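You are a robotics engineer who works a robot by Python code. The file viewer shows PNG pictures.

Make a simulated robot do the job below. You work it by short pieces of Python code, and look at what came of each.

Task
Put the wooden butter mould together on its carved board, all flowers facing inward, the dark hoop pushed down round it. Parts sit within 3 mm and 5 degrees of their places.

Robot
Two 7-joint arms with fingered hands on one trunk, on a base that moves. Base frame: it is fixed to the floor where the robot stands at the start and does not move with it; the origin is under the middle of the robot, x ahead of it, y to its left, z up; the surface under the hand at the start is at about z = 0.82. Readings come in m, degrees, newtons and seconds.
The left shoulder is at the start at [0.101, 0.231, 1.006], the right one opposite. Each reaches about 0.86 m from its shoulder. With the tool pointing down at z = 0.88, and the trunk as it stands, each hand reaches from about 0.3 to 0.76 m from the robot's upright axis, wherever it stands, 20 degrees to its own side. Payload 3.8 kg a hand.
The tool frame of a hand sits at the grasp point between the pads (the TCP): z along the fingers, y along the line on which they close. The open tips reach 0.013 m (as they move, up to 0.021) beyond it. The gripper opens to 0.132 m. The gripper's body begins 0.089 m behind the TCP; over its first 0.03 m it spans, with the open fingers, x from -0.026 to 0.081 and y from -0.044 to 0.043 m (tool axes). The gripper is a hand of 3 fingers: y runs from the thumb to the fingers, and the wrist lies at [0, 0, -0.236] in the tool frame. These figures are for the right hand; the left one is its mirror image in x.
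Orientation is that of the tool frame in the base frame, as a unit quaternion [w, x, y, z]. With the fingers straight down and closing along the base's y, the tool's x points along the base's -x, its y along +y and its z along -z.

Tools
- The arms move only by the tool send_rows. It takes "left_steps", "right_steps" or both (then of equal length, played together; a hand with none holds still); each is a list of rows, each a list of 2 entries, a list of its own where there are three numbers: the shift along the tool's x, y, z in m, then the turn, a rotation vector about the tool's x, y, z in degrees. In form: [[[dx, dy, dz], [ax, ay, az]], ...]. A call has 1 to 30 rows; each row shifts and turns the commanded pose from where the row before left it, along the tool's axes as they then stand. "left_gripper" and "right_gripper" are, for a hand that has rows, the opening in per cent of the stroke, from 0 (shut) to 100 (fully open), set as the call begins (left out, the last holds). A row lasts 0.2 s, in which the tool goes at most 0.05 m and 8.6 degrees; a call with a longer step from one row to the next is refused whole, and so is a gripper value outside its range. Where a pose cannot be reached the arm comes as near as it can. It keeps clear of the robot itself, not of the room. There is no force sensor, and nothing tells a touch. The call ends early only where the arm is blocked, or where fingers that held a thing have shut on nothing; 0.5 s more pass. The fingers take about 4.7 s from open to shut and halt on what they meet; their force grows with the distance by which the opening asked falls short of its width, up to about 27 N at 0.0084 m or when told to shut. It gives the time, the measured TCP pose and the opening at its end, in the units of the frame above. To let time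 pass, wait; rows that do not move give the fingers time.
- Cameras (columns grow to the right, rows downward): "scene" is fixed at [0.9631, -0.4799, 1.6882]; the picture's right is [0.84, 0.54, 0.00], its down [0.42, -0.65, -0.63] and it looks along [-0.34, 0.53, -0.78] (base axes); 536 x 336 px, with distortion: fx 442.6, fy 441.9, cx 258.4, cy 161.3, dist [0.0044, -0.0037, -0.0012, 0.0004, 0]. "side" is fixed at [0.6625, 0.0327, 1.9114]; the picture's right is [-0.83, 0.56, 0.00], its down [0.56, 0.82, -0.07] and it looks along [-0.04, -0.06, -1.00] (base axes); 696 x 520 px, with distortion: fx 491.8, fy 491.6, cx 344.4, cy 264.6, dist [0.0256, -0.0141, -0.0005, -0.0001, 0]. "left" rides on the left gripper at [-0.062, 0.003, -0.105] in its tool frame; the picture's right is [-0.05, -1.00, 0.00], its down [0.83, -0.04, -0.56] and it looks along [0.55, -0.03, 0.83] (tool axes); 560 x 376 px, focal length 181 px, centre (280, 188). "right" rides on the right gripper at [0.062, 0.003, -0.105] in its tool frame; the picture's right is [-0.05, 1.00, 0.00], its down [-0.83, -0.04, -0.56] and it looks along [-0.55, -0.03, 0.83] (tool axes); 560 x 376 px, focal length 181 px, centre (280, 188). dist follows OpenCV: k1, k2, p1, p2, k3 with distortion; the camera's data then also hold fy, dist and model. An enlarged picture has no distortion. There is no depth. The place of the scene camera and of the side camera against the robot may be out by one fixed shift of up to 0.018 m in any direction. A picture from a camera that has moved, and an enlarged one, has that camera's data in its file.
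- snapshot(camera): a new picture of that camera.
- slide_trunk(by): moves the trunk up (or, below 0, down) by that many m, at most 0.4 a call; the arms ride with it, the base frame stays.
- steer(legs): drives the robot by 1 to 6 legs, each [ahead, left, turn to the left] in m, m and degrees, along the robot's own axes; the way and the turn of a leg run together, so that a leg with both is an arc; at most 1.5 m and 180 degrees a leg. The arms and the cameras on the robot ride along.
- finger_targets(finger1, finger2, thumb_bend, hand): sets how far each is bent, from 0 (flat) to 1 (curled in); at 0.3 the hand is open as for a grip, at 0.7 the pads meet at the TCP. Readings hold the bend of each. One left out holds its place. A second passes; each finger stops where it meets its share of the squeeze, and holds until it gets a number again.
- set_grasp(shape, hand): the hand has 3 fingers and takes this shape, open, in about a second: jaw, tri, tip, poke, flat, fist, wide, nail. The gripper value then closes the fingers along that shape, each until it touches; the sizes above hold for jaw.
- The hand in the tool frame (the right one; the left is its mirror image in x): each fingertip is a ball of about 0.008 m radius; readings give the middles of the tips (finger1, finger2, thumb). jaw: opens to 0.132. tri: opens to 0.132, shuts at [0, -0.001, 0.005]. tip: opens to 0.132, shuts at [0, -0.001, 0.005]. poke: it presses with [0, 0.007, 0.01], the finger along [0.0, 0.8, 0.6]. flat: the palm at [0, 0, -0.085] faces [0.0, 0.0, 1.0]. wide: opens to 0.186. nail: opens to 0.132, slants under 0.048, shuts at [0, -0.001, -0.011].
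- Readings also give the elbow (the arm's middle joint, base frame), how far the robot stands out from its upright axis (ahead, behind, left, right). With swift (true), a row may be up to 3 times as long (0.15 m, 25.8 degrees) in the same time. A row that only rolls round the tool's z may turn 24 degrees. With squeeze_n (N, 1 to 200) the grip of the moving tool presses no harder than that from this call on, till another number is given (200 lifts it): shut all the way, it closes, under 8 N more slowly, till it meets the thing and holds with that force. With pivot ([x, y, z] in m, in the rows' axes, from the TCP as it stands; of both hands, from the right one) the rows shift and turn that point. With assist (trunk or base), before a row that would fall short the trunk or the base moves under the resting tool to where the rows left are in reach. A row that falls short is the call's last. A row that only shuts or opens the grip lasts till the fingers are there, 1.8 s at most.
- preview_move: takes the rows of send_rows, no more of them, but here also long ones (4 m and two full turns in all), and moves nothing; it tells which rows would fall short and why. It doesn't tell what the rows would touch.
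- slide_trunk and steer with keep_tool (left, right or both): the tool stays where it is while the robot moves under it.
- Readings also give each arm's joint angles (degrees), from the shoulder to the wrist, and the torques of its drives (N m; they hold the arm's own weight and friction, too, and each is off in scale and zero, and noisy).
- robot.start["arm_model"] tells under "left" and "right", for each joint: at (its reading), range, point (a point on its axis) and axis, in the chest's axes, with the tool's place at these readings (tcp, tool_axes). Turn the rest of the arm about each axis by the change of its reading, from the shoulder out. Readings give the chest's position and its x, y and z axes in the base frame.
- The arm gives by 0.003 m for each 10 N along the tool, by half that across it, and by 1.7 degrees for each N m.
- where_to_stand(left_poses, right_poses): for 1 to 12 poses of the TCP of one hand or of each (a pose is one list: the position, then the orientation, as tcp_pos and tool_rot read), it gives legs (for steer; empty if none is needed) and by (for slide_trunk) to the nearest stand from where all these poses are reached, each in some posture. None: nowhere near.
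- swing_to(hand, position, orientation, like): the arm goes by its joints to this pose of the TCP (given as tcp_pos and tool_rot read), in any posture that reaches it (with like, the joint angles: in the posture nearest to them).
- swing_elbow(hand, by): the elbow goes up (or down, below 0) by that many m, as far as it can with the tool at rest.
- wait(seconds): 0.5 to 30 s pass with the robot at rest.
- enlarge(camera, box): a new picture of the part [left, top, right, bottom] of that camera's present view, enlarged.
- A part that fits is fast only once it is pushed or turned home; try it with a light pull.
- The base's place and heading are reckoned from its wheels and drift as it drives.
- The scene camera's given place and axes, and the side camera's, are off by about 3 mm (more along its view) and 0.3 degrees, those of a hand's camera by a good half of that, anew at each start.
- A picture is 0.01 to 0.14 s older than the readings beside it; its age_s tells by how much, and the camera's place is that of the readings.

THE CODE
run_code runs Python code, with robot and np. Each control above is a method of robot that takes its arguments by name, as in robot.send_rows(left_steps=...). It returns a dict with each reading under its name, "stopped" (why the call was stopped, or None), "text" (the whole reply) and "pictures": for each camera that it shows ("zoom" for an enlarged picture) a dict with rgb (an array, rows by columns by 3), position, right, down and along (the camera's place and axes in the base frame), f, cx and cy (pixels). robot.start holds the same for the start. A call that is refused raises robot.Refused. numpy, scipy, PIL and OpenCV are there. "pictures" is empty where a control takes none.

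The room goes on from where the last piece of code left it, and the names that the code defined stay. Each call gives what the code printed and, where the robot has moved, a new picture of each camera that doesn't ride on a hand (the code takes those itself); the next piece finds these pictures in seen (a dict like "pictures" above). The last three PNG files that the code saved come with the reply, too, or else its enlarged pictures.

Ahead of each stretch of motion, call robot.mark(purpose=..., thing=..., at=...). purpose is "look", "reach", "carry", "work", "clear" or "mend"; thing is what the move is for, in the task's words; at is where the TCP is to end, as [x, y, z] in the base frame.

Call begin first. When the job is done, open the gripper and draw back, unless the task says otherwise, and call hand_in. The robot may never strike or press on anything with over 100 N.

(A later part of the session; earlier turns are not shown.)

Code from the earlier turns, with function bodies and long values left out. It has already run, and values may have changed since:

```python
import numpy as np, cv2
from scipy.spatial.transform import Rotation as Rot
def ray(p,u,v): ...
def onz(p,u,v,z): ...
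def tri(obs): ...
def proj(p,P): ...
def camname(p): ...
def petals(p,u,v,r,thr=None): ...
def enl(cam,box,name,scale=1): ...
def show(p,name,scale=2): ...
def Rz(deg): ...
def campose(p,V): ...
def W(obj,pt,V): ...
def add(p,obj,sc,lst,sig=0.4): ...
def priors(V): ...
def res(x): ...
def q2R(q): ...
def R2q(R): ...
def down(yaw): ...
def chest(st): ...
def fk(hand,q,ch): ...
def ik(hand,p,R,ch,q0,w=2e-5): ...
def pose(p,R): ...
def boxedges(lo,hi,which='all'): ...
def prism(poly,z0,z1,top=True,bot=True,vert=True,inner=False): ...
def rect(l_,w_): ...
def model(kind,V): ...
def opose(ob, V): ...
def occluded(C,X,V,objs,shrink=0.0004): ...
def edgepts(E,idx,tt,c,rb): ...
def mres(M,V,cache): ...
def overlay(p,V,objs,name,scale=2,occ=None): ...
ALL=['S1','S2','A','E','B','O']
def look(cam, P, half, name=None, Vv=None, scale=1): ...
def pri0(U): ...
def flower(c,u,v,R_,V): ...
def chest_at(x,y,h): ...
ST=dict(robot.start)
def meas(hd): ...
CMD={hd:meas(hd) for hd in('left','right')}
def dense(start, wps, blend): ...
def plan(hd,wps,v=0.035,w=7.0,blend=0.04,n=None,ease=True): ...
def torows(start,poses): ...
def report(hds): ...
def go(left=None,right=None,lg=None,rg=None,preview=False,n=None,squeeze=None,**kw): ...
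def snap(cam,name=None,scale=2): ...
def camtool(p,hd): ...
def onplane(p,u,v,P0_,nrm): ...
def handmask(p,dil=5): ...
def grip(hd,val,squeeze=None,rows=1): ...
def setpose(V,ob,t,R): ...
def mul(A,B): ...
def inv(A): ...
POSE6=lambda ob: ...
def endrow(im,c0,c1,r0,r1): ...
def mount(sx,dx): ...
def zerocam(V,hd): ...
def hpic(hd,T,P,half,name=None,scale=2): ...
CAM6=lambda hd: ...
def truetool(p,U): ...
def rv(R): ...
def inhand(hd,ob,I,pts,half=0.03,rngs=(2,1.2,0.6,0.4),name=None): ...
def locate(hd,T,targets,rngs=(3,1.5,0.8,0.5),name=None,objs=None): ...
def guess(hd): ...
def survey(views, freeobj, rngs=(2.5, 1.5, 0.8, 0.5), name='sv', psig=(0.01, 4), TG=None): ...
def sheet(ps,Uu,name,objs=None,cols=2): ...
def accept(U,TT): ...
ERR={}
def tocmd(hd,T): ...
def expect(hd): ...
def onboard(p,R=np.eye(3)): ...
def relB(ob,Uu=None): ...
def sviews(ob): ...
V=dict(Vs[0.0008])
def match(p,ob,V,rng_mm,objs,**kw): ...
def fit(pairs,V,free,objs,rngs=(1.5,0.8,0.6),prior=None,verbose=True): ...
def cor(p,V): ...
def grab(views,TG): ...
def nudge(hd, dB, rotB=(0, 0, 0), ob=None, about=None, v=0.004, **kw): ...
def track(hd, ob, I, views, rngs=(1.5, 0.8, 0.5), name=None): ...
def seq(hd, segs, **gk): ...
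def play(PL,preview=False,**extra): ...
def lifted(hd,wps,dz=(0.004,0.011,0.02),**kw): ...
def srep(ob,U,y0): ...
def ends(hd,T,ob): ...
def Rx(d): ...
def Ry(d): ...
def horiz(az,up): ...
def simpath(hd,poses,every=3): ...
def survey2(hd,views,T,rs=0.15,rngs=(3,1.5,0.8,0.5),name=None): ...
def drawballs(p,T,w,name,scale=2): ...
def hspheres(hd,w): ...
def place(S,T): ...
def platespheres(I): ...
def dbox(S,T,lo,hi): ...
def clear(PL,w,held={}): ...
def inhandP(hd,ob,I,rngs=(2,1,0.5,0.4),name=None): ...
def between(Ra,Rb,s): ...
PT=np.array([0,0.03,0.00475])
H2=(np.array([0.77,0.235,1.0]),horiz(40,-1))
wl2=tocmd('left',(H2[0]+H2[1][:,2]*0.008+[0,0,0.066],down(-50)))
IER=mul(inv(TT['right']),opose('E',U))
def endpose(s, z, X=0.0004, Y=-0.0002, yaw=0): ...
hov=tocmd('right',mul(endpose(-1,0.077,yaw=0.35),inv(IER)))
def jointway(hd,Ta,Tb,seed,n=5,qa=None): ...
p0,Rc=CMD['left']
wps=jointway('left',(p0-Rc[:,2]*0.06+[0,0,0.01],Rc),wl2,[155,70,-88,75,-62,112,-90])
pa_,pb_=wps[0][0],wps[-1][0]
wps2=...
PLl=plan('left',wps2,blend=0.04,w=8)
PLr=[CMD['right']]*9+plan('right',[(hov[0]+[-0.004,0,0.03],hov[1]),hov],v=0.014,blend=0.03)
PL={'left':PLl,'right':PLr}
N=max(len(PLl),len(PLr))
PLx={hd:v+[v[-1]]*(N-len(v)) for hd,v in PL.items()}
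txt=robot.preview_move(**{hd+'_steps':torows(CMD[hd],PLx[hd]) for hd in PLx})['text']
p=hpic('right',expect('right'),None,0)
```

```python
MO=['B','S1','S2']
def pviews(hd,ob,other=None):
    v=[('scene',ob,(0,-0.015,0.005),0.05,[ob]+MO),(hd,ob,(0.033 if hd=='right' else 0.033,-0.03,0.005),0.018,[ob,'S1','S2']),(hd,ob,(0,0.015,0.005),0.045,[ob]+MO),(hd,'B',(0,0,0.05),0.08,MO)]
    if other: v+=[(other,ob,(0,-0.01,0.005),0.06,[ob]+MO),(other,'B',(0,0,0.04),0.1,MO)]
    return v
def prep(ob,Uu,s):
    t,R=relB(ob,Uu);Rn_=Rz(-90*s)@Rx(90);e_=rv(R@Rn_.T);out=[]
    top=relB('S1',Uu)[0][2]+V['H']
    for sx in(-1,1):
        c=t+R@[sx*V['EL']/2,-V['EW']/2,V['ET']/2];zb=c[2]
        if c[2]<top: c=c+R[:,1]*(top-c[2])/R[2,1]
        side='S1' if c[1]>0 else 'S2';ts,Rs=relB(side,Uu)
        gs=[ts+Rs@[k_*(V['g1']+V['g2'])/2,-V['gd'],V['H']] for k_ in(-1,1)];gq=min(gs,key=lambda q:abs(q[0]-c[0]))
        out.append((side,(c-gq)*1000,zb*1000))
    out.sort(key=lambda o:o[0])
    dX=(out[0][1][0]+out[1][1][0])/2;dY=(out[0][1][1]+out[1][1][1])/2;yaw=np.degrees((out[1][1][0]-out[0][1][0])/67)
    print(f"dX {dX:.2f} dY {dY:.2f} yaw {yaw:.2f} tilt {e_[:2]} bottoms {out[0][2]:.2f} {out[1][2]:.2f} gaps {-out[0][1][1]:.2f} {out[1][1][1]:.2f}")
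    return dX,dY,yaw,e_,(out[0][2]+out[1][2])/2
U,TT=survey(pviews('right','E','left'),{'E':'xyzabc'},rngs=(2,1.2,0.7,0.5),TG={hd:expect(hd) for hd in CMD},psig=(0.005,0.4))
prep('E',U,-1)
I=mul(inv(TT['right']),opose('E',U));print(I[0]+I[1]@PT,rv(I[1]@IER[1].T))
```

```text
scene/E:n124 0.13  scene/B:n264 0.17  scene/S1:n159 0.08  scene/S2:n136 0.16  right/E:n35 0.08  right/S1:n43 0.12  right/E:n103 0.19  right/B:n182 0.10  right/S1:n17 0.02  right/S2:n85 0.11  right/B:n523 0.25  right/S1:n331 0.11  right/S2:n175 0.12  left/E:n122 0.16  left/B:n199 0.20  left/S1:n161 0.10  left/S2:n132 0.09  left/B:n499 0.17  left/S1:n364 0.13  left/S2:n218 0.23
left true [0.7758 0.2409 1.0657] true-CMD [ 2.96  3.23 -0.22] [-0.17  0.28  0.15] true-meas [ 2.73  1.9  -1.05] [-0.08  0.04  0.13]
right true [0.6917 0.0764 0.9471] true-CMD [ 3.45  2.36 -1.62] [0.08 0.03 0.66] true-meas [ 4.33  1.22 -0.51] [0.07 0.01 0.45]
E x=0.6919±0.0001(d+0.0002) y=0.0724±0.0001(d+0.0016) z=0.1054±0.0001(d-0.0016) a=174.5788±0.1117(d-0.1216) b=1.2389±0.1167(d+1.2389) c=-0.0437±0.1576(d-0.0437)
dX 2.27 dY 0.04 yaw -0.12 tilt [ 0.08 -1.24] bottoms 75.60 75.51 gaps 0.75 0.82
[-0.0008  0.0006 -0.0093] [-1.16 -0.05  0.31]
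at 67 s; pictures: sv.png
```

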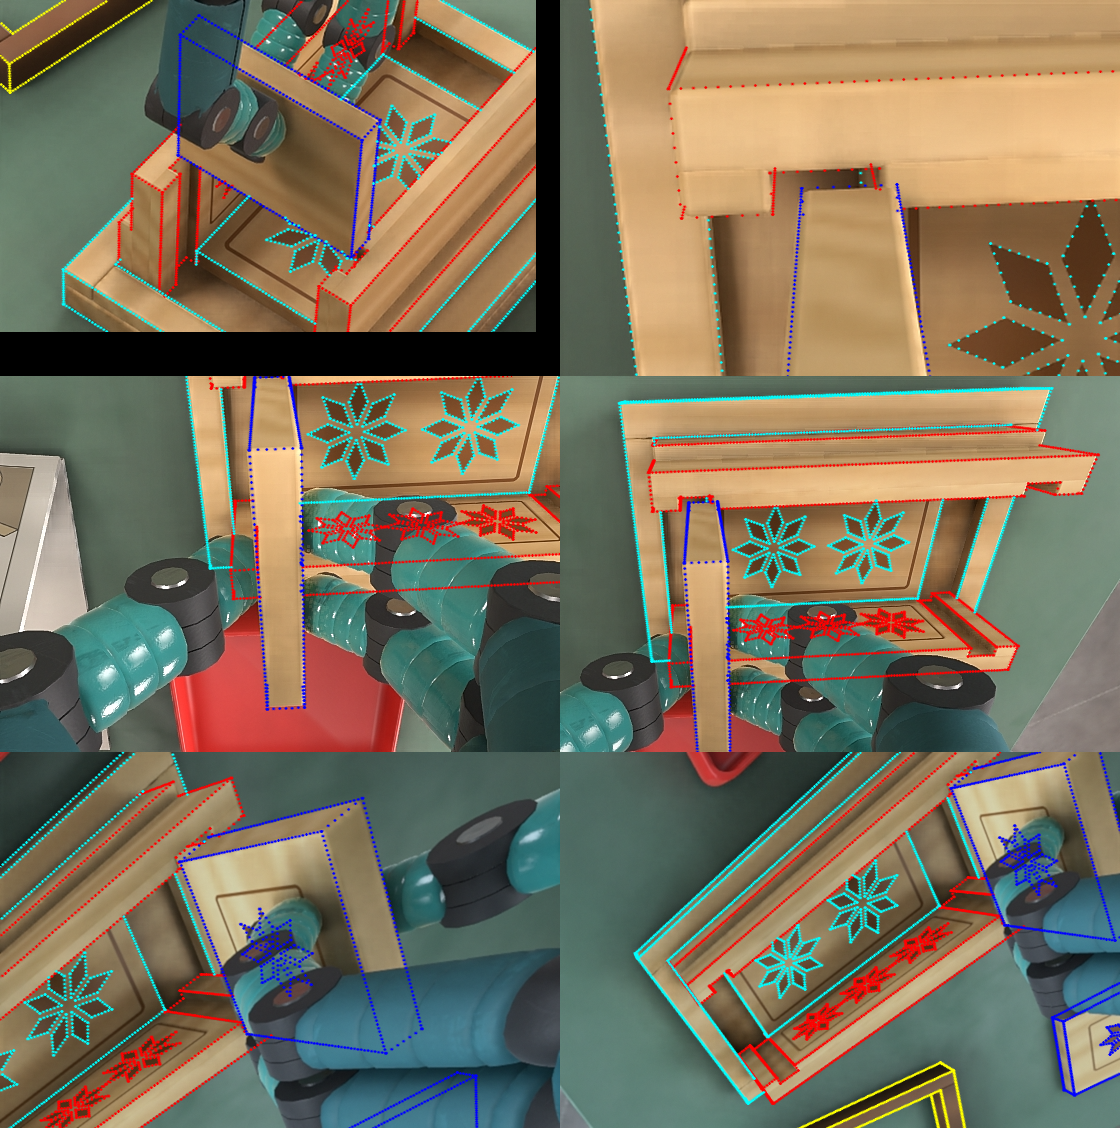

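```python
accept(U,TT)
def pbottom(ob): 
    t,R=opose(ob,V);c=t+R@[0,-0.03,V['ET']/2];top=V['zt']+0.012+V['H']
    return c if c[2]>top else c+R[:,1]*(top-c[2])
def pmeasure(hd,ob,s,other,name='sv'):
    U,TT=survey(pviews(hd,ob,other),{ob:'xyzabc'},rngs=(1.5,0.8,0.5),TG={h_:expect(h_) for h_ in CMD},psig=(0.005,0.4),name=name)
    out=prep(ob,U,s);I=mul(inv(TT[hd]),opose(ob,U));print('in hand',I[0]+I[1]@PT,np.round(I[1][:,1],4));accept(U,TT);return out
nudge('right',(-1.9,0,-2.0),(0,1.24,0.1),'E',about=pbottom('E'))
o=pmeasure('right','E',-1,'left')
```

```text
right t 68.2 pos [0.6883 0.0741 0.9463] err mm [ 0.096   0.8485 -0.4311] rot err [0.1  0.17 0.1 ] w 0.0051
   q [147.7, 41.9, -85.2, 84.8, 116.1, -91.1, -18.0] elbow [0.5432, -0.1944, 1.1528] tq [16.59, 4.37, 5.31, -1.92, 0.18, 0.09, -0.03]
   tips [[0.0117, 0.011, 0.0051], [-0.0117, 0.0102, 0.0053], [-0.0002, -0.0109, 0.0035]] chest [0.2452, 0.1029, 0.9928]
scene/E:n122 0.12  scene/B:n255 0.24  scene/S1:n150 0.16  scene/S2:n125 0.08  right/E:n37 0.05  right/S1:n46 0.10  right/E:n101 0.25  right/B:n168 0.10  right/S1:n19 0.06  right/S2:n68 0.10  right/B:n516 0.27  right/S1:n331 0.11  right/S2:n171 0.13  left/E:n118 0.15  left/B:n205 0.19  left/S1:n157 0.10  left/S2:n143 0.16  left/B:n498 0.16  left/S1:n360 0.13  left/S2:n218 0.23
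left true [0.7753 0.2405 1.0656] true-CMD [ 2.4   2.86 -0.26] [-0.18  0.28  0.15] true-meas [ 2.57  1.93 -0.98] [-0.09  0.03  0.12]
right true [0.6913 0.0758 0.9456] true-CMD [ 3.07  2.58 -1.17] [0.38 0.13 0.54] true-meas [ 2.97  1.73 -0.74] [ 0.28 -0.04  0.45]
E x=0.6912±0.0001(d-0.0006) y=0.0714±0.0001(d+0.0003) z=0.1042±0.0001(d+0.0007) a=174.5648±0.1100(d-0.1131) b=0.4442±0.1090(d+0.4393) c=0.1460±0.1536(d+0.0666)
dX 0.83 dY 0.72 yaw -0.14 tilt [ 0.19 -0.43] bottoms 74.38 74.16 gaps 0.07 1.51
in hand [-0.0006  0.0004 -0.0096] [-0.0244  0.0242 -0.9994]
at 68 s; pictures: scene, side, sv.png
```

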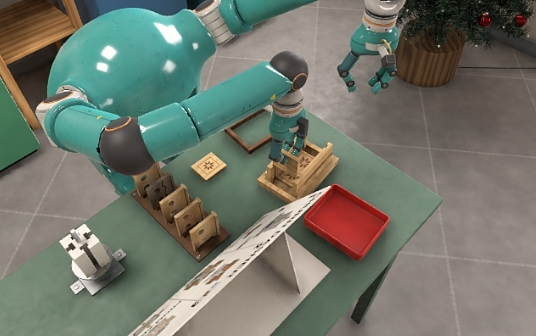

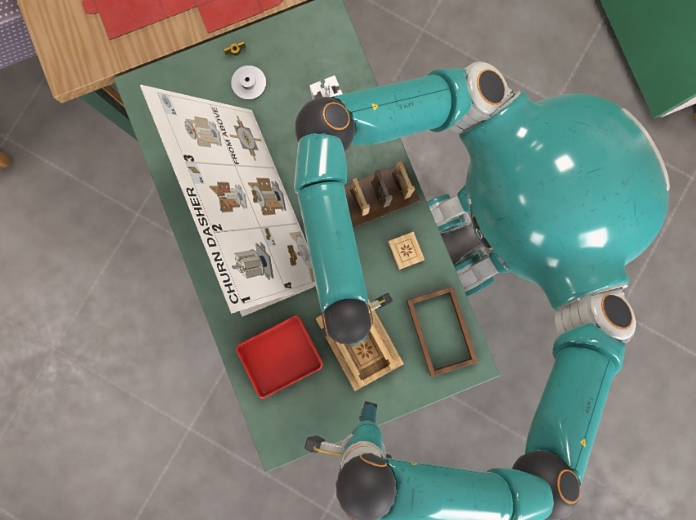

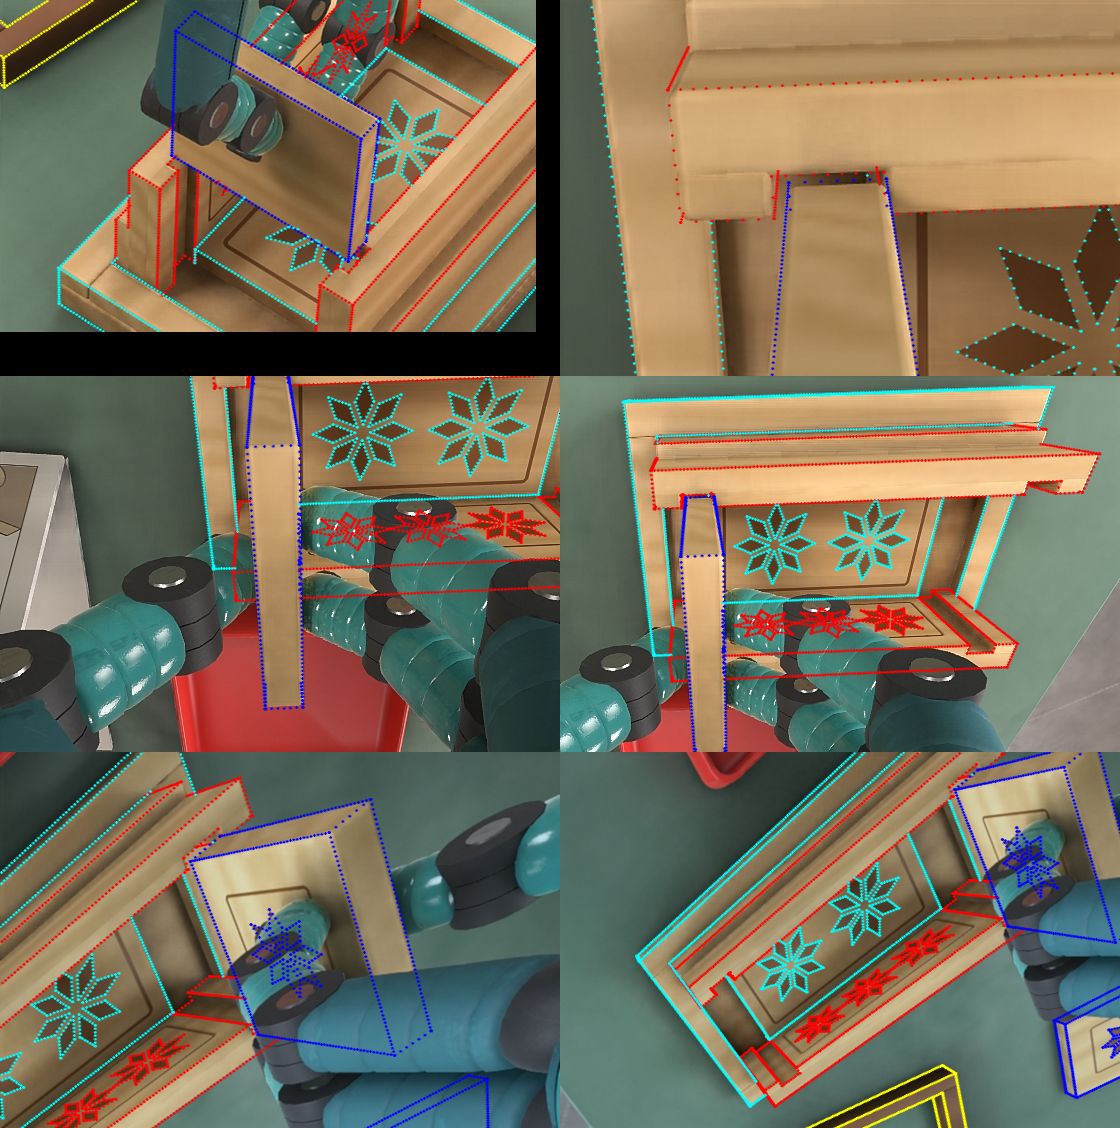

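```python
nudge('right',(-0.85,-0.6,-1.2),(0,0.3,0.1),'E',about=pbottom('E'))
o=pmeasure('right','E',-1,'left')
if abs(o[0])<0.45 and abs(o[1])<0.5:
    nudge('right',(-o[0]*0.7,-o[1]*0.7,-5),(0,0,0),'E',about=pbottom('E'),v=0.003)
    o=pmeasure('right','E',-1,'left')
```

```text
right t 68.9 pos [0.6887 0.0739 0.9438] err mm [-0.0442  1.2914 -1.7335] rot err [ 0.04 -0.3  -0.01] w 0.0051
   q [147.8, 41.9, -85.3, 84.9, 115.7, -91.2, -18.0] elbow [0.5432, -0.1944, 1.1528] tq [16.19, 4.7, 5.3, -1.31, 0.13, 0.23, 0.03]
   tips [[0.0117, 0.011, 0.0051], [-0.0117, 0.0102, 0.0053], [-0.0002, -0.0109, 0.0035]] chest [0.2452, 0.1028, 0.9928]
scene/E:n133 0.13  scene/B:n268 0.17  scene/S1:n152 0.08  scene/S2:n139 0.16  right/E:n35 0.09  right/S1:n43 0.08  right/E:n105 0.17  right/B:n164 0.10  right/S1:n13 0.02  right/S2:n73 0.10  right/B:n520 0.27  right/S1:n333 0.10  right/S2:n171 0.21  left/E:n119 0.13  left/B:n209 0.20  left/S1:n156 0.11  left/S2:n138 0.17  left/B:n501 0.16  left/S1:n361 0.14  left/S2:n214 0.23
left true [0.7754 0.2405 1.0656] true-CMD [ 2.53  2.79 -0.27] [-0.15  0.31  0.17] true-meas [ 2.7   1.85 -0.99] [-0.07  0.06  0.14]
right true [0.6922 0.0747 0.9449] true-CMD [ 3.46  2.06 -0.64] [ 0.23 -0.18  0.46] true-meas [3.51 0.76 1.09] [0.19 0.12 0.47]
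E x=0.6923±0.0001(d+0.0006) y=0.0702±0.0001(d-0.0005) z=0.1034±0.0001(d+0.0004) a=174.7193±0.1066(d+0.0550) b=0.0122±0.1049(d-0.1332) c=-0.1010±0.1551(d-0.2770)
dX -0.55 dY -0.68 yaw 0.02 tilt [-0.1  -0.02] bottoms 73.39 73.51 gaps 1.46 0.11
in hand [-0.0007  0.0005 -0.0094] [-0.0251  0.024  -0.9994]
at 69 s; pictures: scene, side, sv.png
```

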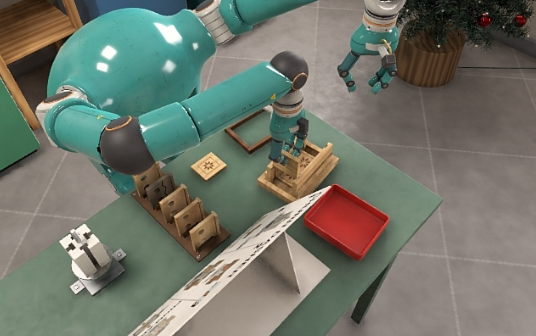

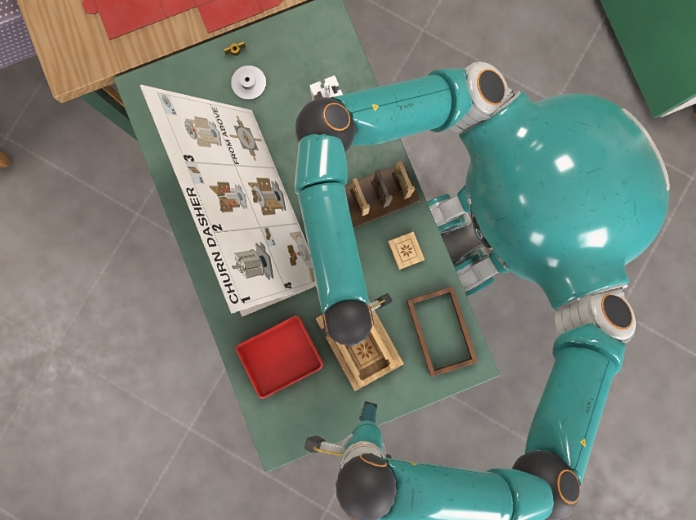

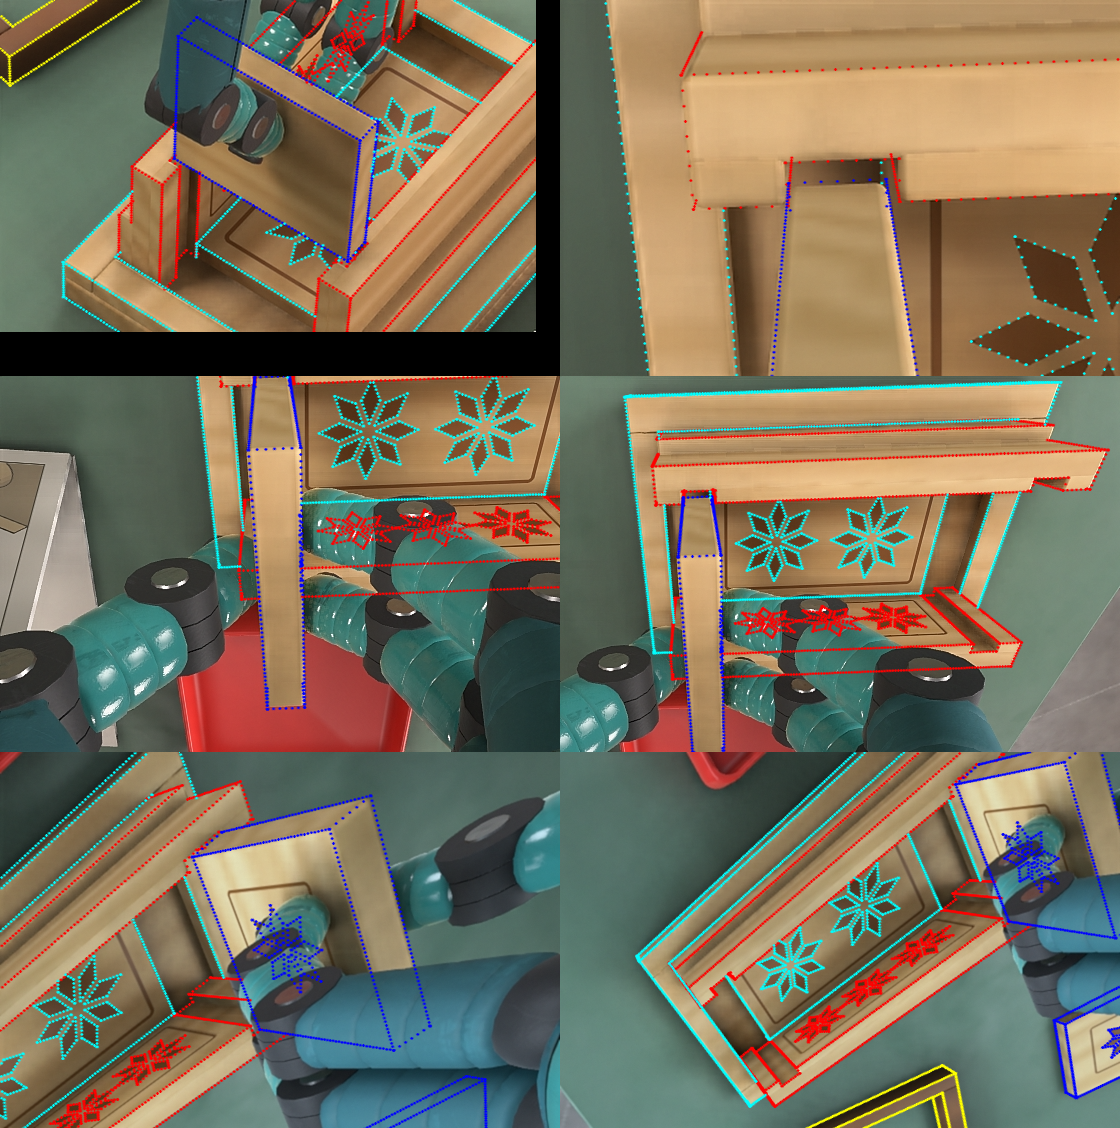

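```python
def steps(hd,lst,ob=None,**extra):
    RB=opose('B',V)[1];p,R=CMD[hd]
    r=play({hd:[(p+RB@np.array(d_)/1000,R) for d_ in lst]},**extra)
    if ob: t,Ro=opose(ob,V);setpose(V,ob,t+RB@np.array(lst[-1])/1000,Ro)
    return r
steps('right',[(0.35,0.45,-0.3),(0.35,0.45,-1.2),(0.35,0.45,-2.6),(0.35,0.45,-4.2)],'E')
o=pmeasure('right','E',-1,'left')
```

```text
right t 70.0 pos [0.6873 0.0743 0.9409] err mm [-1.0308  1.2988 -0.4335] rot err [ 0.05 -0.07 -0.01] w 0.0051
   q [147.4, 41.9, -85.4, 85.3, 115.4, -90.8, -17.7] elbow [0.5435, -0.1925, 1.1512] tq [15.91, 5.35, 5.4, -1.7, 0.18, 0.23, -0.01]
   tips [[0.0117, 0.011, 0.0051], [-0.0117, 0.0102, 0.0053], [-0.0002, -0.0109, 0.0035]] chest [0.2452, 0.1028, 0.9928]
scene/E:n122 0.15  scene/B:n277 0.17  scene/S1:n144 0.08  scene/S2:n137 0.16  right/E:n36 0.09  right/S1:n44 0.08  right/E:n107 0.21  right/B:n156 0.09  right/S1:n17 0.06  right/S2:n65 0.10  right/B:n515 0.26  right/S1:n332 0.10  right/S2:n172 0.13  left/E:n113 0.15  left/B:n208 0.20  left/S1:n139 0.10  left/S2:n133 0.09  left/B:n497 0.16  left/S1:n347 0.13  left/S2:n213 0.25
left true [0.7753 0.2405 1.0657] true-CMD [ 2.47  2.82 -0.19] [-0.16  0.27  0.15] true-meas [ 2.64  1.89 -0.91] [-0.08  0.03  0.13]
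right true [0.6922 0.0748 0.9403] true-CMD [ 3.9  1.8 -1. ] [ 0.18 -0.13  0.47] true-meas [ 4.93  0.5  -0.56] [ 0.14 -0.05  0.48]
E x=0.6922±0.0001(d+0.0003) y=0.0703±0.0001(d-0.0003) z=0.0989±0.0001(d-0.0003) a=174.7008±0.1101(d-0.0184) b=-0.0058±0.1065(d-0.0180) c=-0.2227±0.1615(d-0.1217)
dX -0.46 dY -0.66 yaw -0.00 tilt [-0.22 -0.02] bottoms 68.79 69.05 gaps 1.45 0.13
in hand [-0.0005  0.0004 -0.0095] [-0.022   0.0233 -0.9995]
at 70 s; pictures: scene, side, sv.png
```

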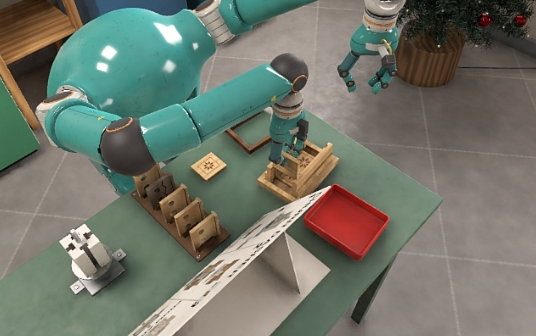

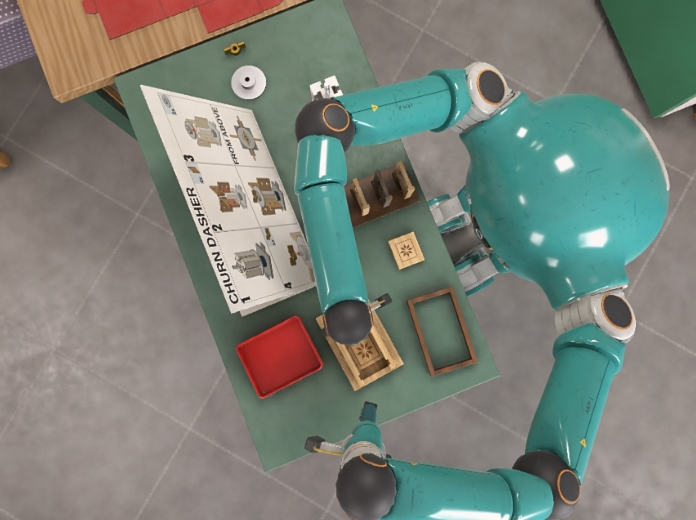

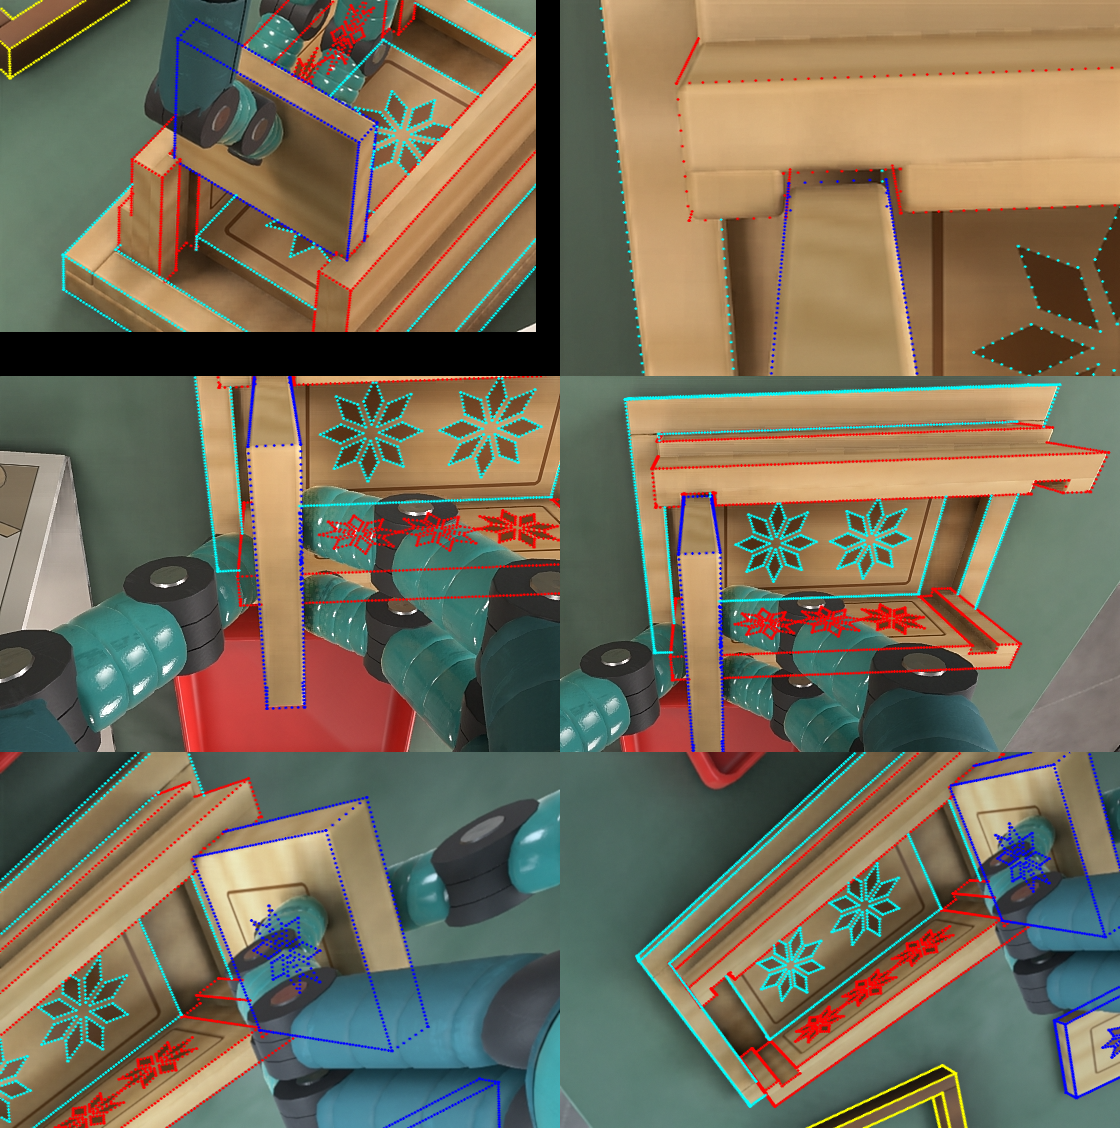

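```python
nudge('right',(0.1,0.4,-46.5),(0.15,0,0),'E',about=pbottom('E'),v=0.008)
o=pmeasure('right','E',-1,'left')
t,R=relB('E');print('inner bottom corners',[np.round((t+R@[sx*0.029,-0.03,V['ET']])*1000,2) for sx in(-1,1)])
```

```text
right t 72.0 pos [0.6871 0.0723 0.8944] err mm [-0.9673 -0.8277 -0.4347] rot err [-0.3   0.14 -0.12] w 0.0052
   q [144.1, 41.8, -87.8, 89.1, 112.9, -86.2, -16.1] elbow [0.5527, -0.201, 1.1307] tq [15.91, 4.81, 5.88, -1.27, 0.16, 0.22, 0.0]
   tips [[0.0117, 0.011, 0.0051], [-0.0117, 0.0102, 0.0053], [-0.0002, -0.0109, 0.0035]] chest [0.2458, 0.1023, 0.9927]
scene/E:n75 0.07  scene/B:n275 0.23  scene/S1:n65 0.47  scene/S2:n135 0.22  right/E:n12 0.20  right/S1:n80 0.11  right/E:n82 0.25  right/B:n93 0.09  right/S1:n65 0.08  right/S2:n65 0.24  right/B:n465 0.28  right/S1:n326 0.12  right/S2:n198 0.26  left/E:n53 0.15  left/B:n182 0.14  left/S1:n33 0.15  left/S2:n140 0.15  left/B:n459 0.31  left/S1:n308 0.22  left/S2:n244 0.22
left true [0.7759 0.2431 1.0647] true-CMD [ 3.03  5.48 -1.17] [-0.75  0.39  0.18] true-meas [ 3.2   4.54 -1.99] [-0.66  0.15  0.16]
right true [0.6917 0.0748 0.8946] true-CMD [ 3.64  1.7  -0.24] [-0.42  0.19  0.43] true-meas [4.61 2.53 0.2 ] [-0.12  0.06  0.55]
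E x=0.6915±0.0001(d-0.0004) y=0.0699±0.0001(d-0.0005) z=0.0527±0.0001(d+0.0003) a=174.4952±0.1057(d-0.2056) b=-0.1495±0.1067(d-0.1585) c=-0.0456±0.2522(d+0.0279)
dX -0.81 dY 0.10 yaw -0.21 tilt [-0.06  0.14] bottoms 22.71 22.78 gaps 0.68 0.89
in hand [-0.0004  0.0001 -0.009 ] [-0.0176  0.0152 -0.9997]
inner bottom corners [array([-55.72, -29.2 ,  22.76]), array([-55.87,  28.8 ,  22.7 ])]
at 72 s; pictures: scene, side, sv.png
```

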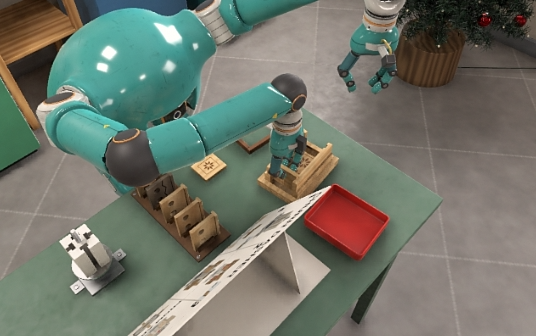

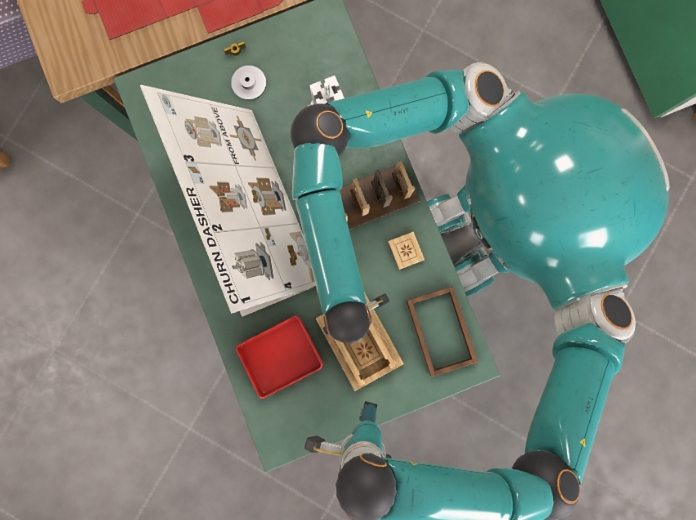

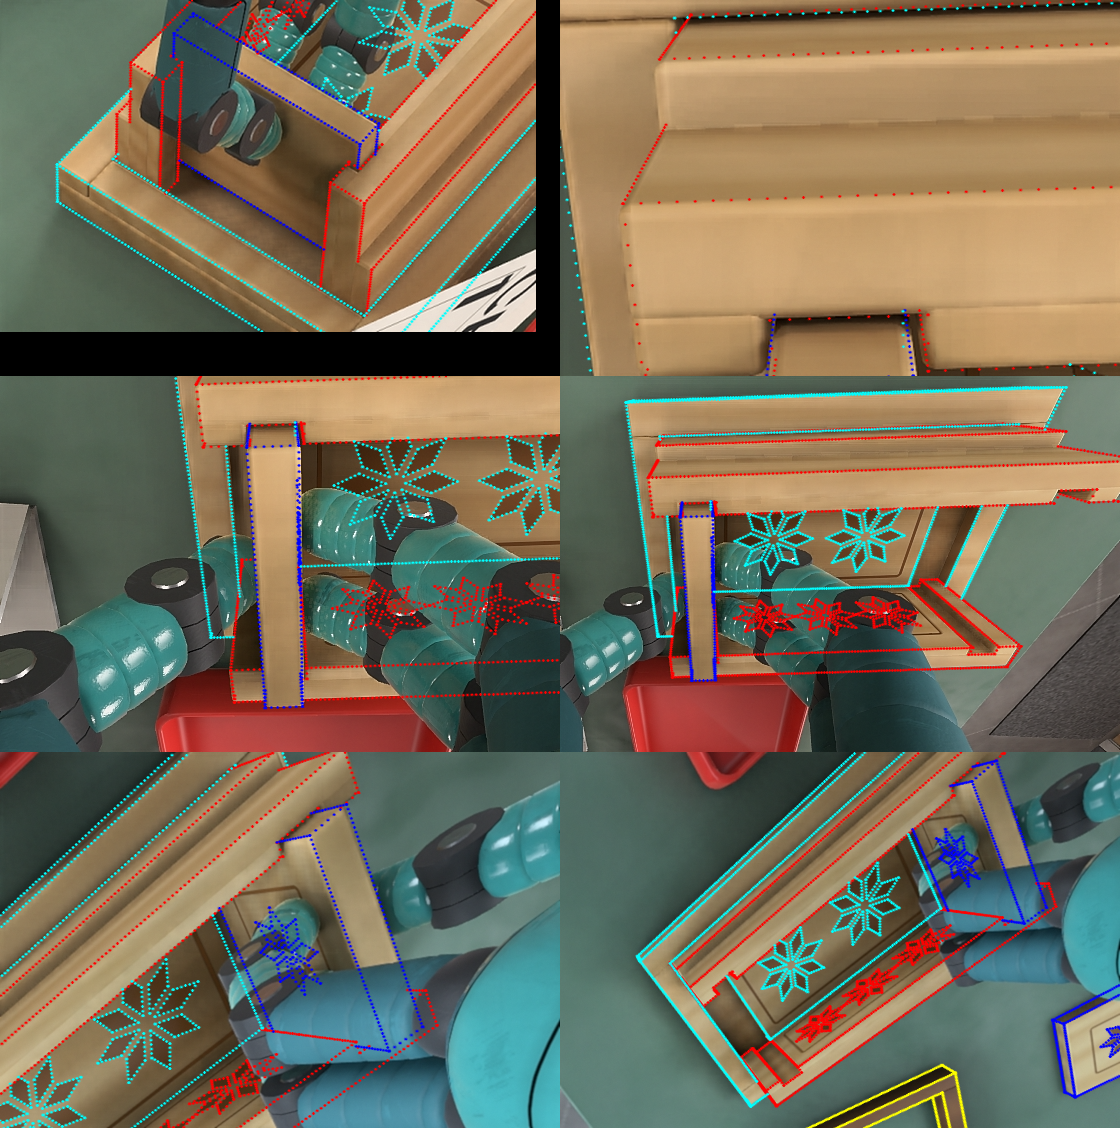

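```python
nudge('right',(0.25,0,-10.9),(0,0,0),'E',about=pbottom('E'),v=0.004)
def pviews2(hd,ob,other): return [('scene',ob,(0,0,0.005),0.055,[ob]+MO),('scene','B',(0,0,0.04),0.1,MO),(hd,ob,(0,0.015,0.005),0.045,[ob]+MO),(hd,'B',(0,0,0.05),0.08,MO),('side','B',(0,0,0.04),0.1,MO),(other,'B',(0,0,0.04),0.1,MO+[ob])]
U,TT=survey(pviews2('right','E','left'),{'E':'xyzabc','S1':'xya','S2':'xya'},rngs=(1.2,0.8,0.5),TG={h_:expect(h_) for h_ in CMD},psig=(0.002,0.4))
o=prep('E',U,-1);srep('S1',U,1);srep('S2',U,-1);accept(U,TT)
if o[4]<12.9:
    robot.mark(purpose='clear',thing='end panel of the butter mould',at=[float(x) for x in CMD['right'][0]+[0,0,0.05]])
    grip('right',17)
```

```text
right t 73.4 pos [0.6877 0.0738 0.8829] err mm [-0.3919  0.4235 -1.0347] rot err [-0.3   0.02 -0.12] w 0.0052
   q [143.1, 41.7, -88.0, 89.9, 111.9, -85.2, -15.5] elbow [0.554, -0.2008, 1.1262] tq [16.1, 4.83, 5.77, -1.04, 0.16, 0.24, 0.02]
   tips [[0.0117, 0.011, 0.0051], [-0.0117, 0.0102, 0.0053], [-0.0002, -0.0109, 0.0035]] chest [0.2459, 0.1023, 0.9927]
scene/E:n38 0.14  scene/B:n319 0.18  scene/S1:n66 0.10  scene/S2:n182 0.15  scene/B:n483 0.16  scene/S1:n126 0.15  scene/S2:n304 0.15  right/E:n87 0.15  right/B:n78 0.07  right/S1:n84 0.10  right/S2:n92 0.13  right/B:n443 0.31  right/S1:n331 0.08  right/S2:n222 0.12  side/B:n455 0.10  side/S1:n250 0.14  side/S2:n272 0.18  left/B:n440 0.25  left/S1:n263 0.14  left/S2:n217 0.13  left/E:n43 0.42
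left true [0.7756 0.2406 1.0654] true-CMD [ 2.71  2.95 -0.45] [-0.2   0.3   0.08] true-meas [ 2.88  2.02 -1.17] [-0.11  0.06  0.05]
right true [0.6915 0.0749 0.8832] true-CMD [ 3.38  1.54 -0.69] [-0.18  0.16  0.46] true-meas [3.77 1.11 0.34] [0.12 0.14 0.59]
E x=0.6914±0.0002(d-0.0001) y=0.0710±0.0001(d+0.0008) z=0.0415±0.0002(d-0.0003) a=174.1898±0.1499(d-0.3054) b=1.1749±0.1599(d+1.3244) c=-0.1369±0.3146(d-0.0913)
S1 x=0.6678±0.0000(d-0.0000) y=0.1375±0.0001(d-0.0005) a=-95.6979±0.0358(d-0.0986)
S2 x=0.7280±0.0000(d-0.0002) y=0.1316±0.0001(d-0.0008) a=84.4841±0.0336(d+0.0861)
dX 0.27 dY 0.24 yaw -0.22 tilt [-0.02 -1.18] bottoms 11.63 11.65 gaps 0.57 1.05
rel [-0.35 30.08 11.93] [ 0.    0.   -0.05] ends [array([74.65, 30.02, 11.93]), array([-75.35,  30.14,  11.93])]
rel [ -0.29 -30.4   11.97] [0.   0.   0.13] ends [array([-75.29, -30.58,  11.97]), array([ 74.71, -30.23,  11.97])]
right t 74.5 pos [0.6876 0.0739 0.8828] err mm [-0.4919  0.5235 -1.1347] rot err [-0.3   0.14 -0.12] w 0.0207
   q [143.1, 41.7, -88.0, 89.9, 111.9, -85.2, -15.5] elbow [0.554, -0.2008, 1.1262] tq [16.0, 4.61, 5.73, -1.37, 0.2, 0.15, -0.03]
   tips [[0.0124, 0.0193, 0.0055], [-0.0124, 0.0188, 0.0061], [0.0006, -0.0203, 0.005]] chest [0.2459, 0.1023, 0.9927]
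at 75 s; pictures: scene, side, sv.png
```

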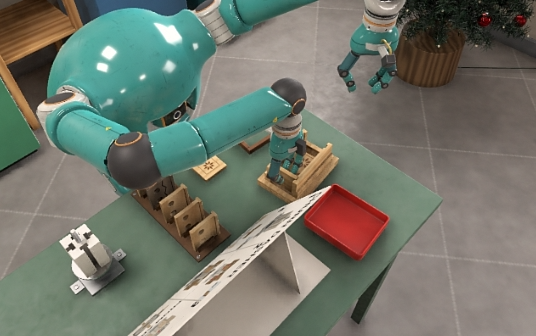

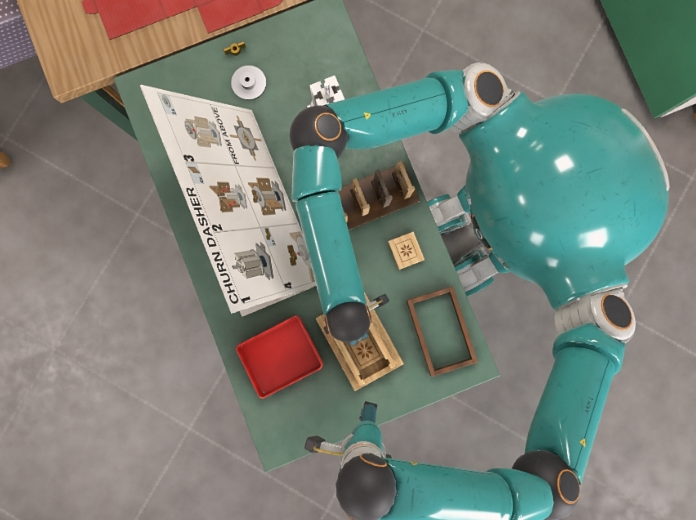

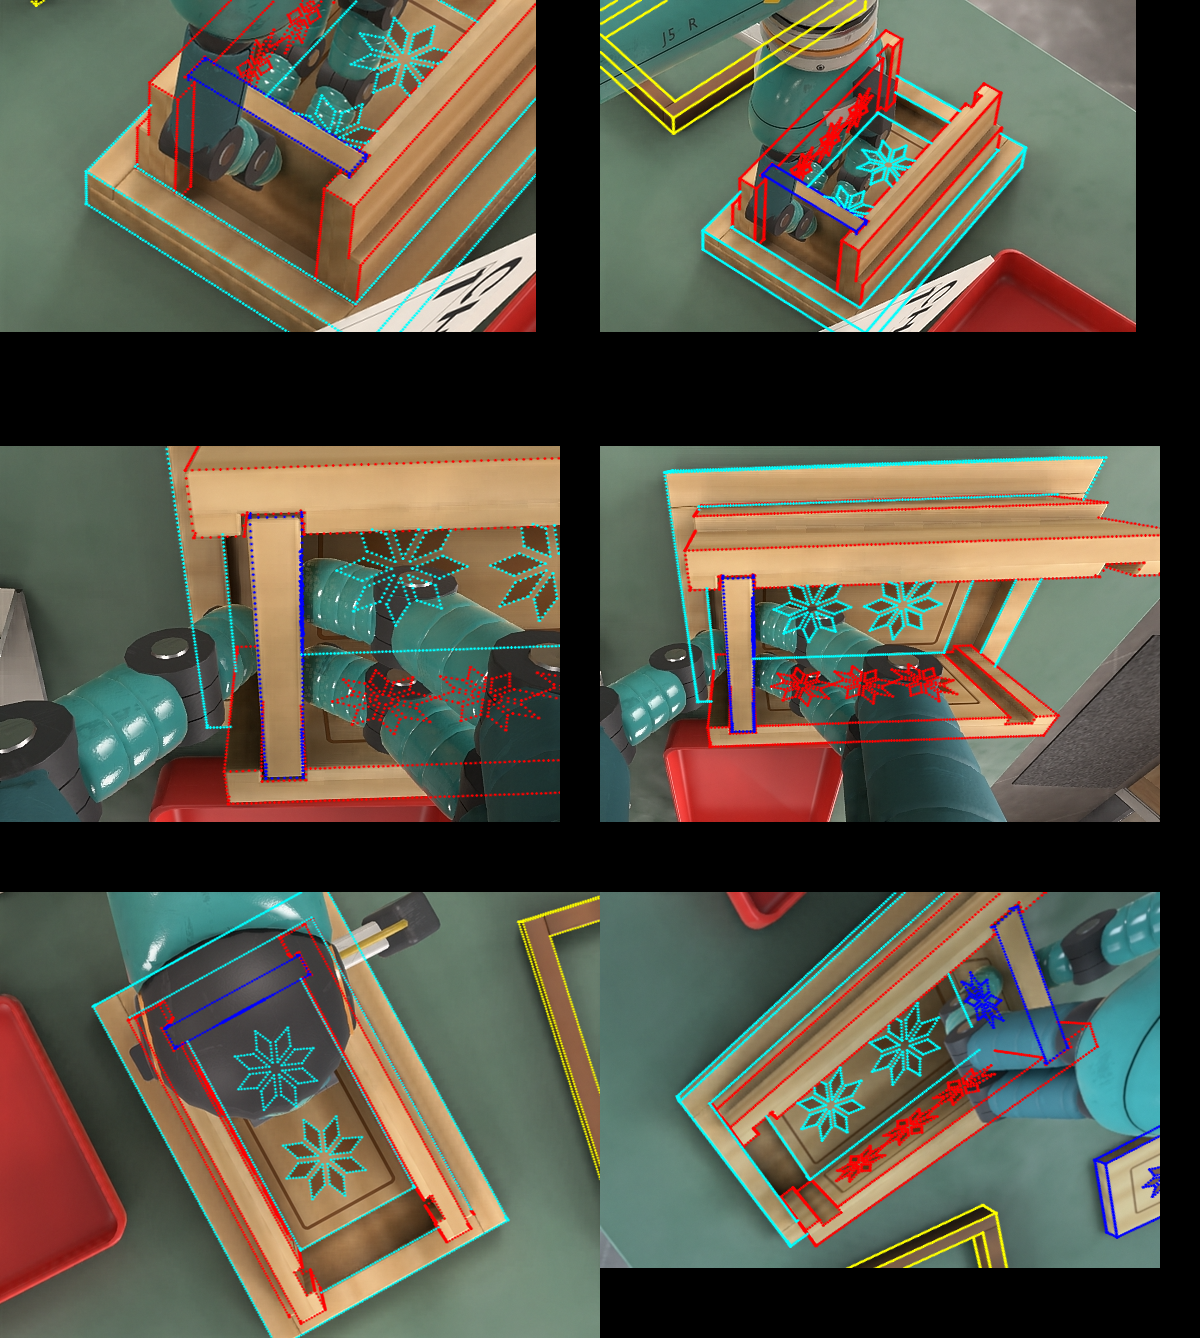

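```python
setpose(V,'E',*endpose(-1,0.012,X=-0.0001,Y=0))
ERR['right']=(np.array([0.0039,0.0011,0.0]),Rot.from_rotvec(np.radians([-0.05,0.05,0.5])).as_matrix())
RA=down(V['Aa']-90);gA=(W('A',[0,0,0.0130],V)+RA[:,0]*0.004,RA);gAc=tocmd('right',gA)
p0,Rc=CMD['right']
wpa=[(p0+[0,0,0.06],Rc),(gAc[0]+[0.02,0.005,0.105],gAc[1]),(gAc[0]+[0,0,0.03],gAc[1])]
PL={'right':plan('right',wpa,blend=0.03,n=13)}
clear(PL,{'left':0.029,'right':0.083})
H2c=tocmd('right',H2)
full=plan('right',wpa+[gAc,(gAc[0]+[0.03,0.01,0.11],gAc[1]),(H2c[0]+[-0.08,-0.07,0],between(gAc[1],H2c[1],0.7)),H2c],blend=0.001,v=0.04,w=8)
simpath('right',full,2);play({'right':full},preview=True)
```

```text
{'right-mould': (-0.009, 0), 'right-card': (0.049, 0), 'right-rack': (0.027, 12), 'right-table': (0.028, 12), 'hands': (0.091, 0)}
0 [144.  42. -87.  89. 113. -87. -16.] elbow [ 0.552 -0.2    1.134] 0.0
2 [149.  44. -85.  91. 117. -90. -13.] elbow [ 0.538 -0.209  1.158] 0.0
4 [151.  51. -84. 109. 121. -87.   2.] elbow [ 0.517 -0.242  1.173] 0.0
6 [155.  56. -82. 124. 125. -84.  15.] elbow [ 0.496 -0.263  1.189] 0.0
8 [150.  55. -87. 134. 115. -75.  23.] elbow [ 0.514 -0.261  1.163] 0.0
10 [151.  55. -86. 130. 118. -78.  20.] elbow [ 0.511 -0.26   1.169] 0.0
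12 [155.  55. -82. 121. 123. -84.  13.] elbow [ 0.498 -0.255  1.191] 0.0
14 [157.  53. -81. 123. 111. -80.  12.] elbow [ 0.496 -0.246  1.2  ] 0.0
16 [158.  52. -82. 125.  96. -75.  13.] elbow [ 0.497 -0.24   1.203] 0.0
18 [157.  51. -84. 128.  78. -71.  14.] elbow [ 0.503 -0.235  1.197] 0.0
20 [153.  50. -86. 129.  57. -67.  16.] elbow [ 0.517 -0.231  1.18 ] 0.0
22 [146.  47. -89. 126.  32. -64.  18.] elbow [ 0.54  -0.223  1.146] 0.0
24 [138.  42. -91. 119.   9. -59.  19.] elbow [ 0.562 -0.211  1.101] 0.0
26 [134.  40. -92. 114.  -2. -55.  20.] elbow [ 0.57  -0.205  1.078] 0.0
27 rows: every row is in reach
right fingertips at the last pose, as now bent (base frame): [[0.757, 0.252, 0.987], [0.758, 0.253, 1.011], [0.782, 0.222, 0.999]]
at 75 s; pictures: scene, side
```

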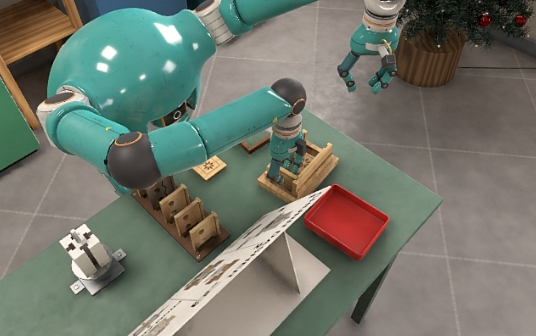

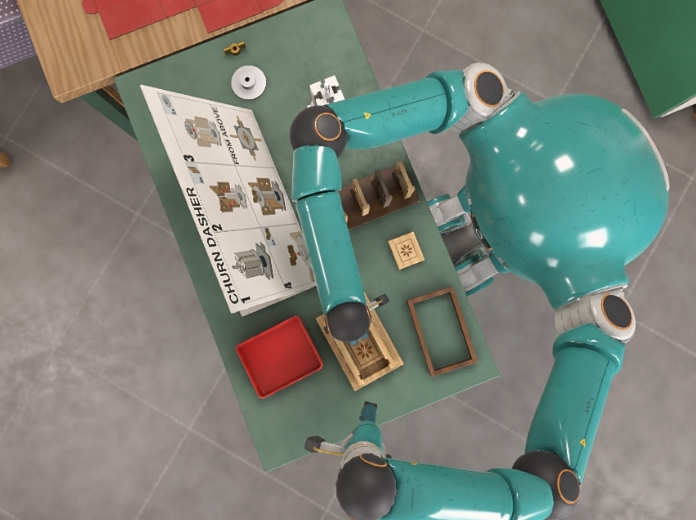

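```python
robot.mark(purpose='reach',thing='second end panel of the butter mould',at=[float(x) for x in gAc[0]])
play(PL,right_gripper=62)
TR=survey2('right',[('right','A',(0,0,0.01),0.04),('right','B',(-0.03,0,0.04),0.08,MO)],expect('right'),rs=0.1,name='sv0');accept(V,{'right':TR})
Ih=mul(inv(TR),opose('A',V));print('plate top centre in tool',Ih[0]+Ih[1]@[0,0,V['ET']])
x2=look('scene',TR[0],0.05);drawballs(x2,TR,ST['right_width'],'x2')
mv=[('side','B',(-0.05,0,0.05),0.06,MO+['E']),('side','B',(0.05,0,0.05),0.06,MO),('scene','B',(0,0,0.04),0.09,MO+['E']),('left','B',(0,0,0.04),0.1,MO+['E'])]
U,TT=survey(mv,{'E':'xyza','S1':'xyza','S2':'xyza','B':'xya'},rngs=(1.0,0.7,0.5),TG={h_:expect(h_) for h_ in CMD},psig=(0.002,0.4))
o=prep('E',U,-1);srep('S1',U,1);srep('S2',U,-1);accept(U,TT)
```

```text
right t 77.6 pos [0.4928 0.0325 0.8622] err mm [-0.6937  2.0594 -1.7173] rot err [ 0.08  0.15 -0.02] w 0.0796
   q [146.8, 54.4, -83.9, 133.9, 114.6, -77.1, 24.3] elbow [0.5193, -0.2621, 1.1516] tq [11.78, 3.47, 4.27, -1.83, 0.29, 0.16, -0.06]
   tips [[0.0119, 0.0484, 0.0047], [-0.0122, 0.0482, 0.0055], [-0.0003, -0.0497, 0.0043]] chest [0.2459, 0.1023, 0.9923]
right/A:n189 0.04  right/B:n252 0.16  right/S1:n60 0.30  right/S2:n90 0.22
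right true [0.4958 0.0328 0.8621] true-CMD [ 2.28  2.36 -1.82] [0.   0.19 0.49] true-meas [ 2.97  0.3  -0.1 ] [-0.08  0.04  0.51]
plate top centre in tool [-0.0059 -0.0009  0.0317]
side/B:n414 0.12  side/S1:n245 0.17  side/S2:n169 0.12  side/E:n73 0.05  side/B:n320 0.11  side/S1:n151 0.13  side/S2:n258 0.16  scene/B:n500 0.15  scene/S1:n397 0.14  scene/S2:n302 0.11  scene/E:n73 0.41  left/B:n463 0.16  left/S1:n356 0.14  left/S2:n220 0.12  left/E:n104 0.22
left true [0.7754 0.2408 1.0645] true-CMD [ 2.56  3.12 -1.4 ] [-0.24  0.34  0.12] true-meas [ 2.63  2.18 -1.83] [-0.16  0.09  0.1 ]
E x=0.6914±0.0001(d+0.0000) y=0.0707±0.0001(d+0.0004) z=0.0416±0.0002(d-0.0004) a=174.5400±0.1592(d+0.1896)
S1 x=0.6677±0.0000(d-0.0001) y=0.1374±0.0001(d-0.0001) z=0.0114±0.0001(d-0.0005) a=-95.6974±0.0316(d+0.0005)
S2 x=0.7279±0.0000(d-0.0000) y=0.1316±0.0001(d+0.0000) z=0.0119±0.0002(d-0.0000) a=84.4271±0.0338(d-0.0569)
B x=0.6977±0.0000(d-0.0001) y=0.1349±0.0000(d+0.0000) a=84.3558±0.0298(d+0.0054)
dX 0.60 dY 0.16 yaw 0.03 tilt [0. 0.] bottoms 11.60 11.60 gaps 0.62 0.95
rel [-0.46 30.09 11.44] [ 0.    0.   -0.05] ends [array([74.54, 30.02, 11.44]), array([-75.46,  30.16,  11.44])]
rel [ -0.28 -30.41  11.92] [0.   0.   0.07] ends [array([-75.28, -30.5 ,  11.92]), array([ 74.72, -30.32,  11.92])]
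at 78 s; pictures: scene, side, sv0.png, x2.png, sv.png
```

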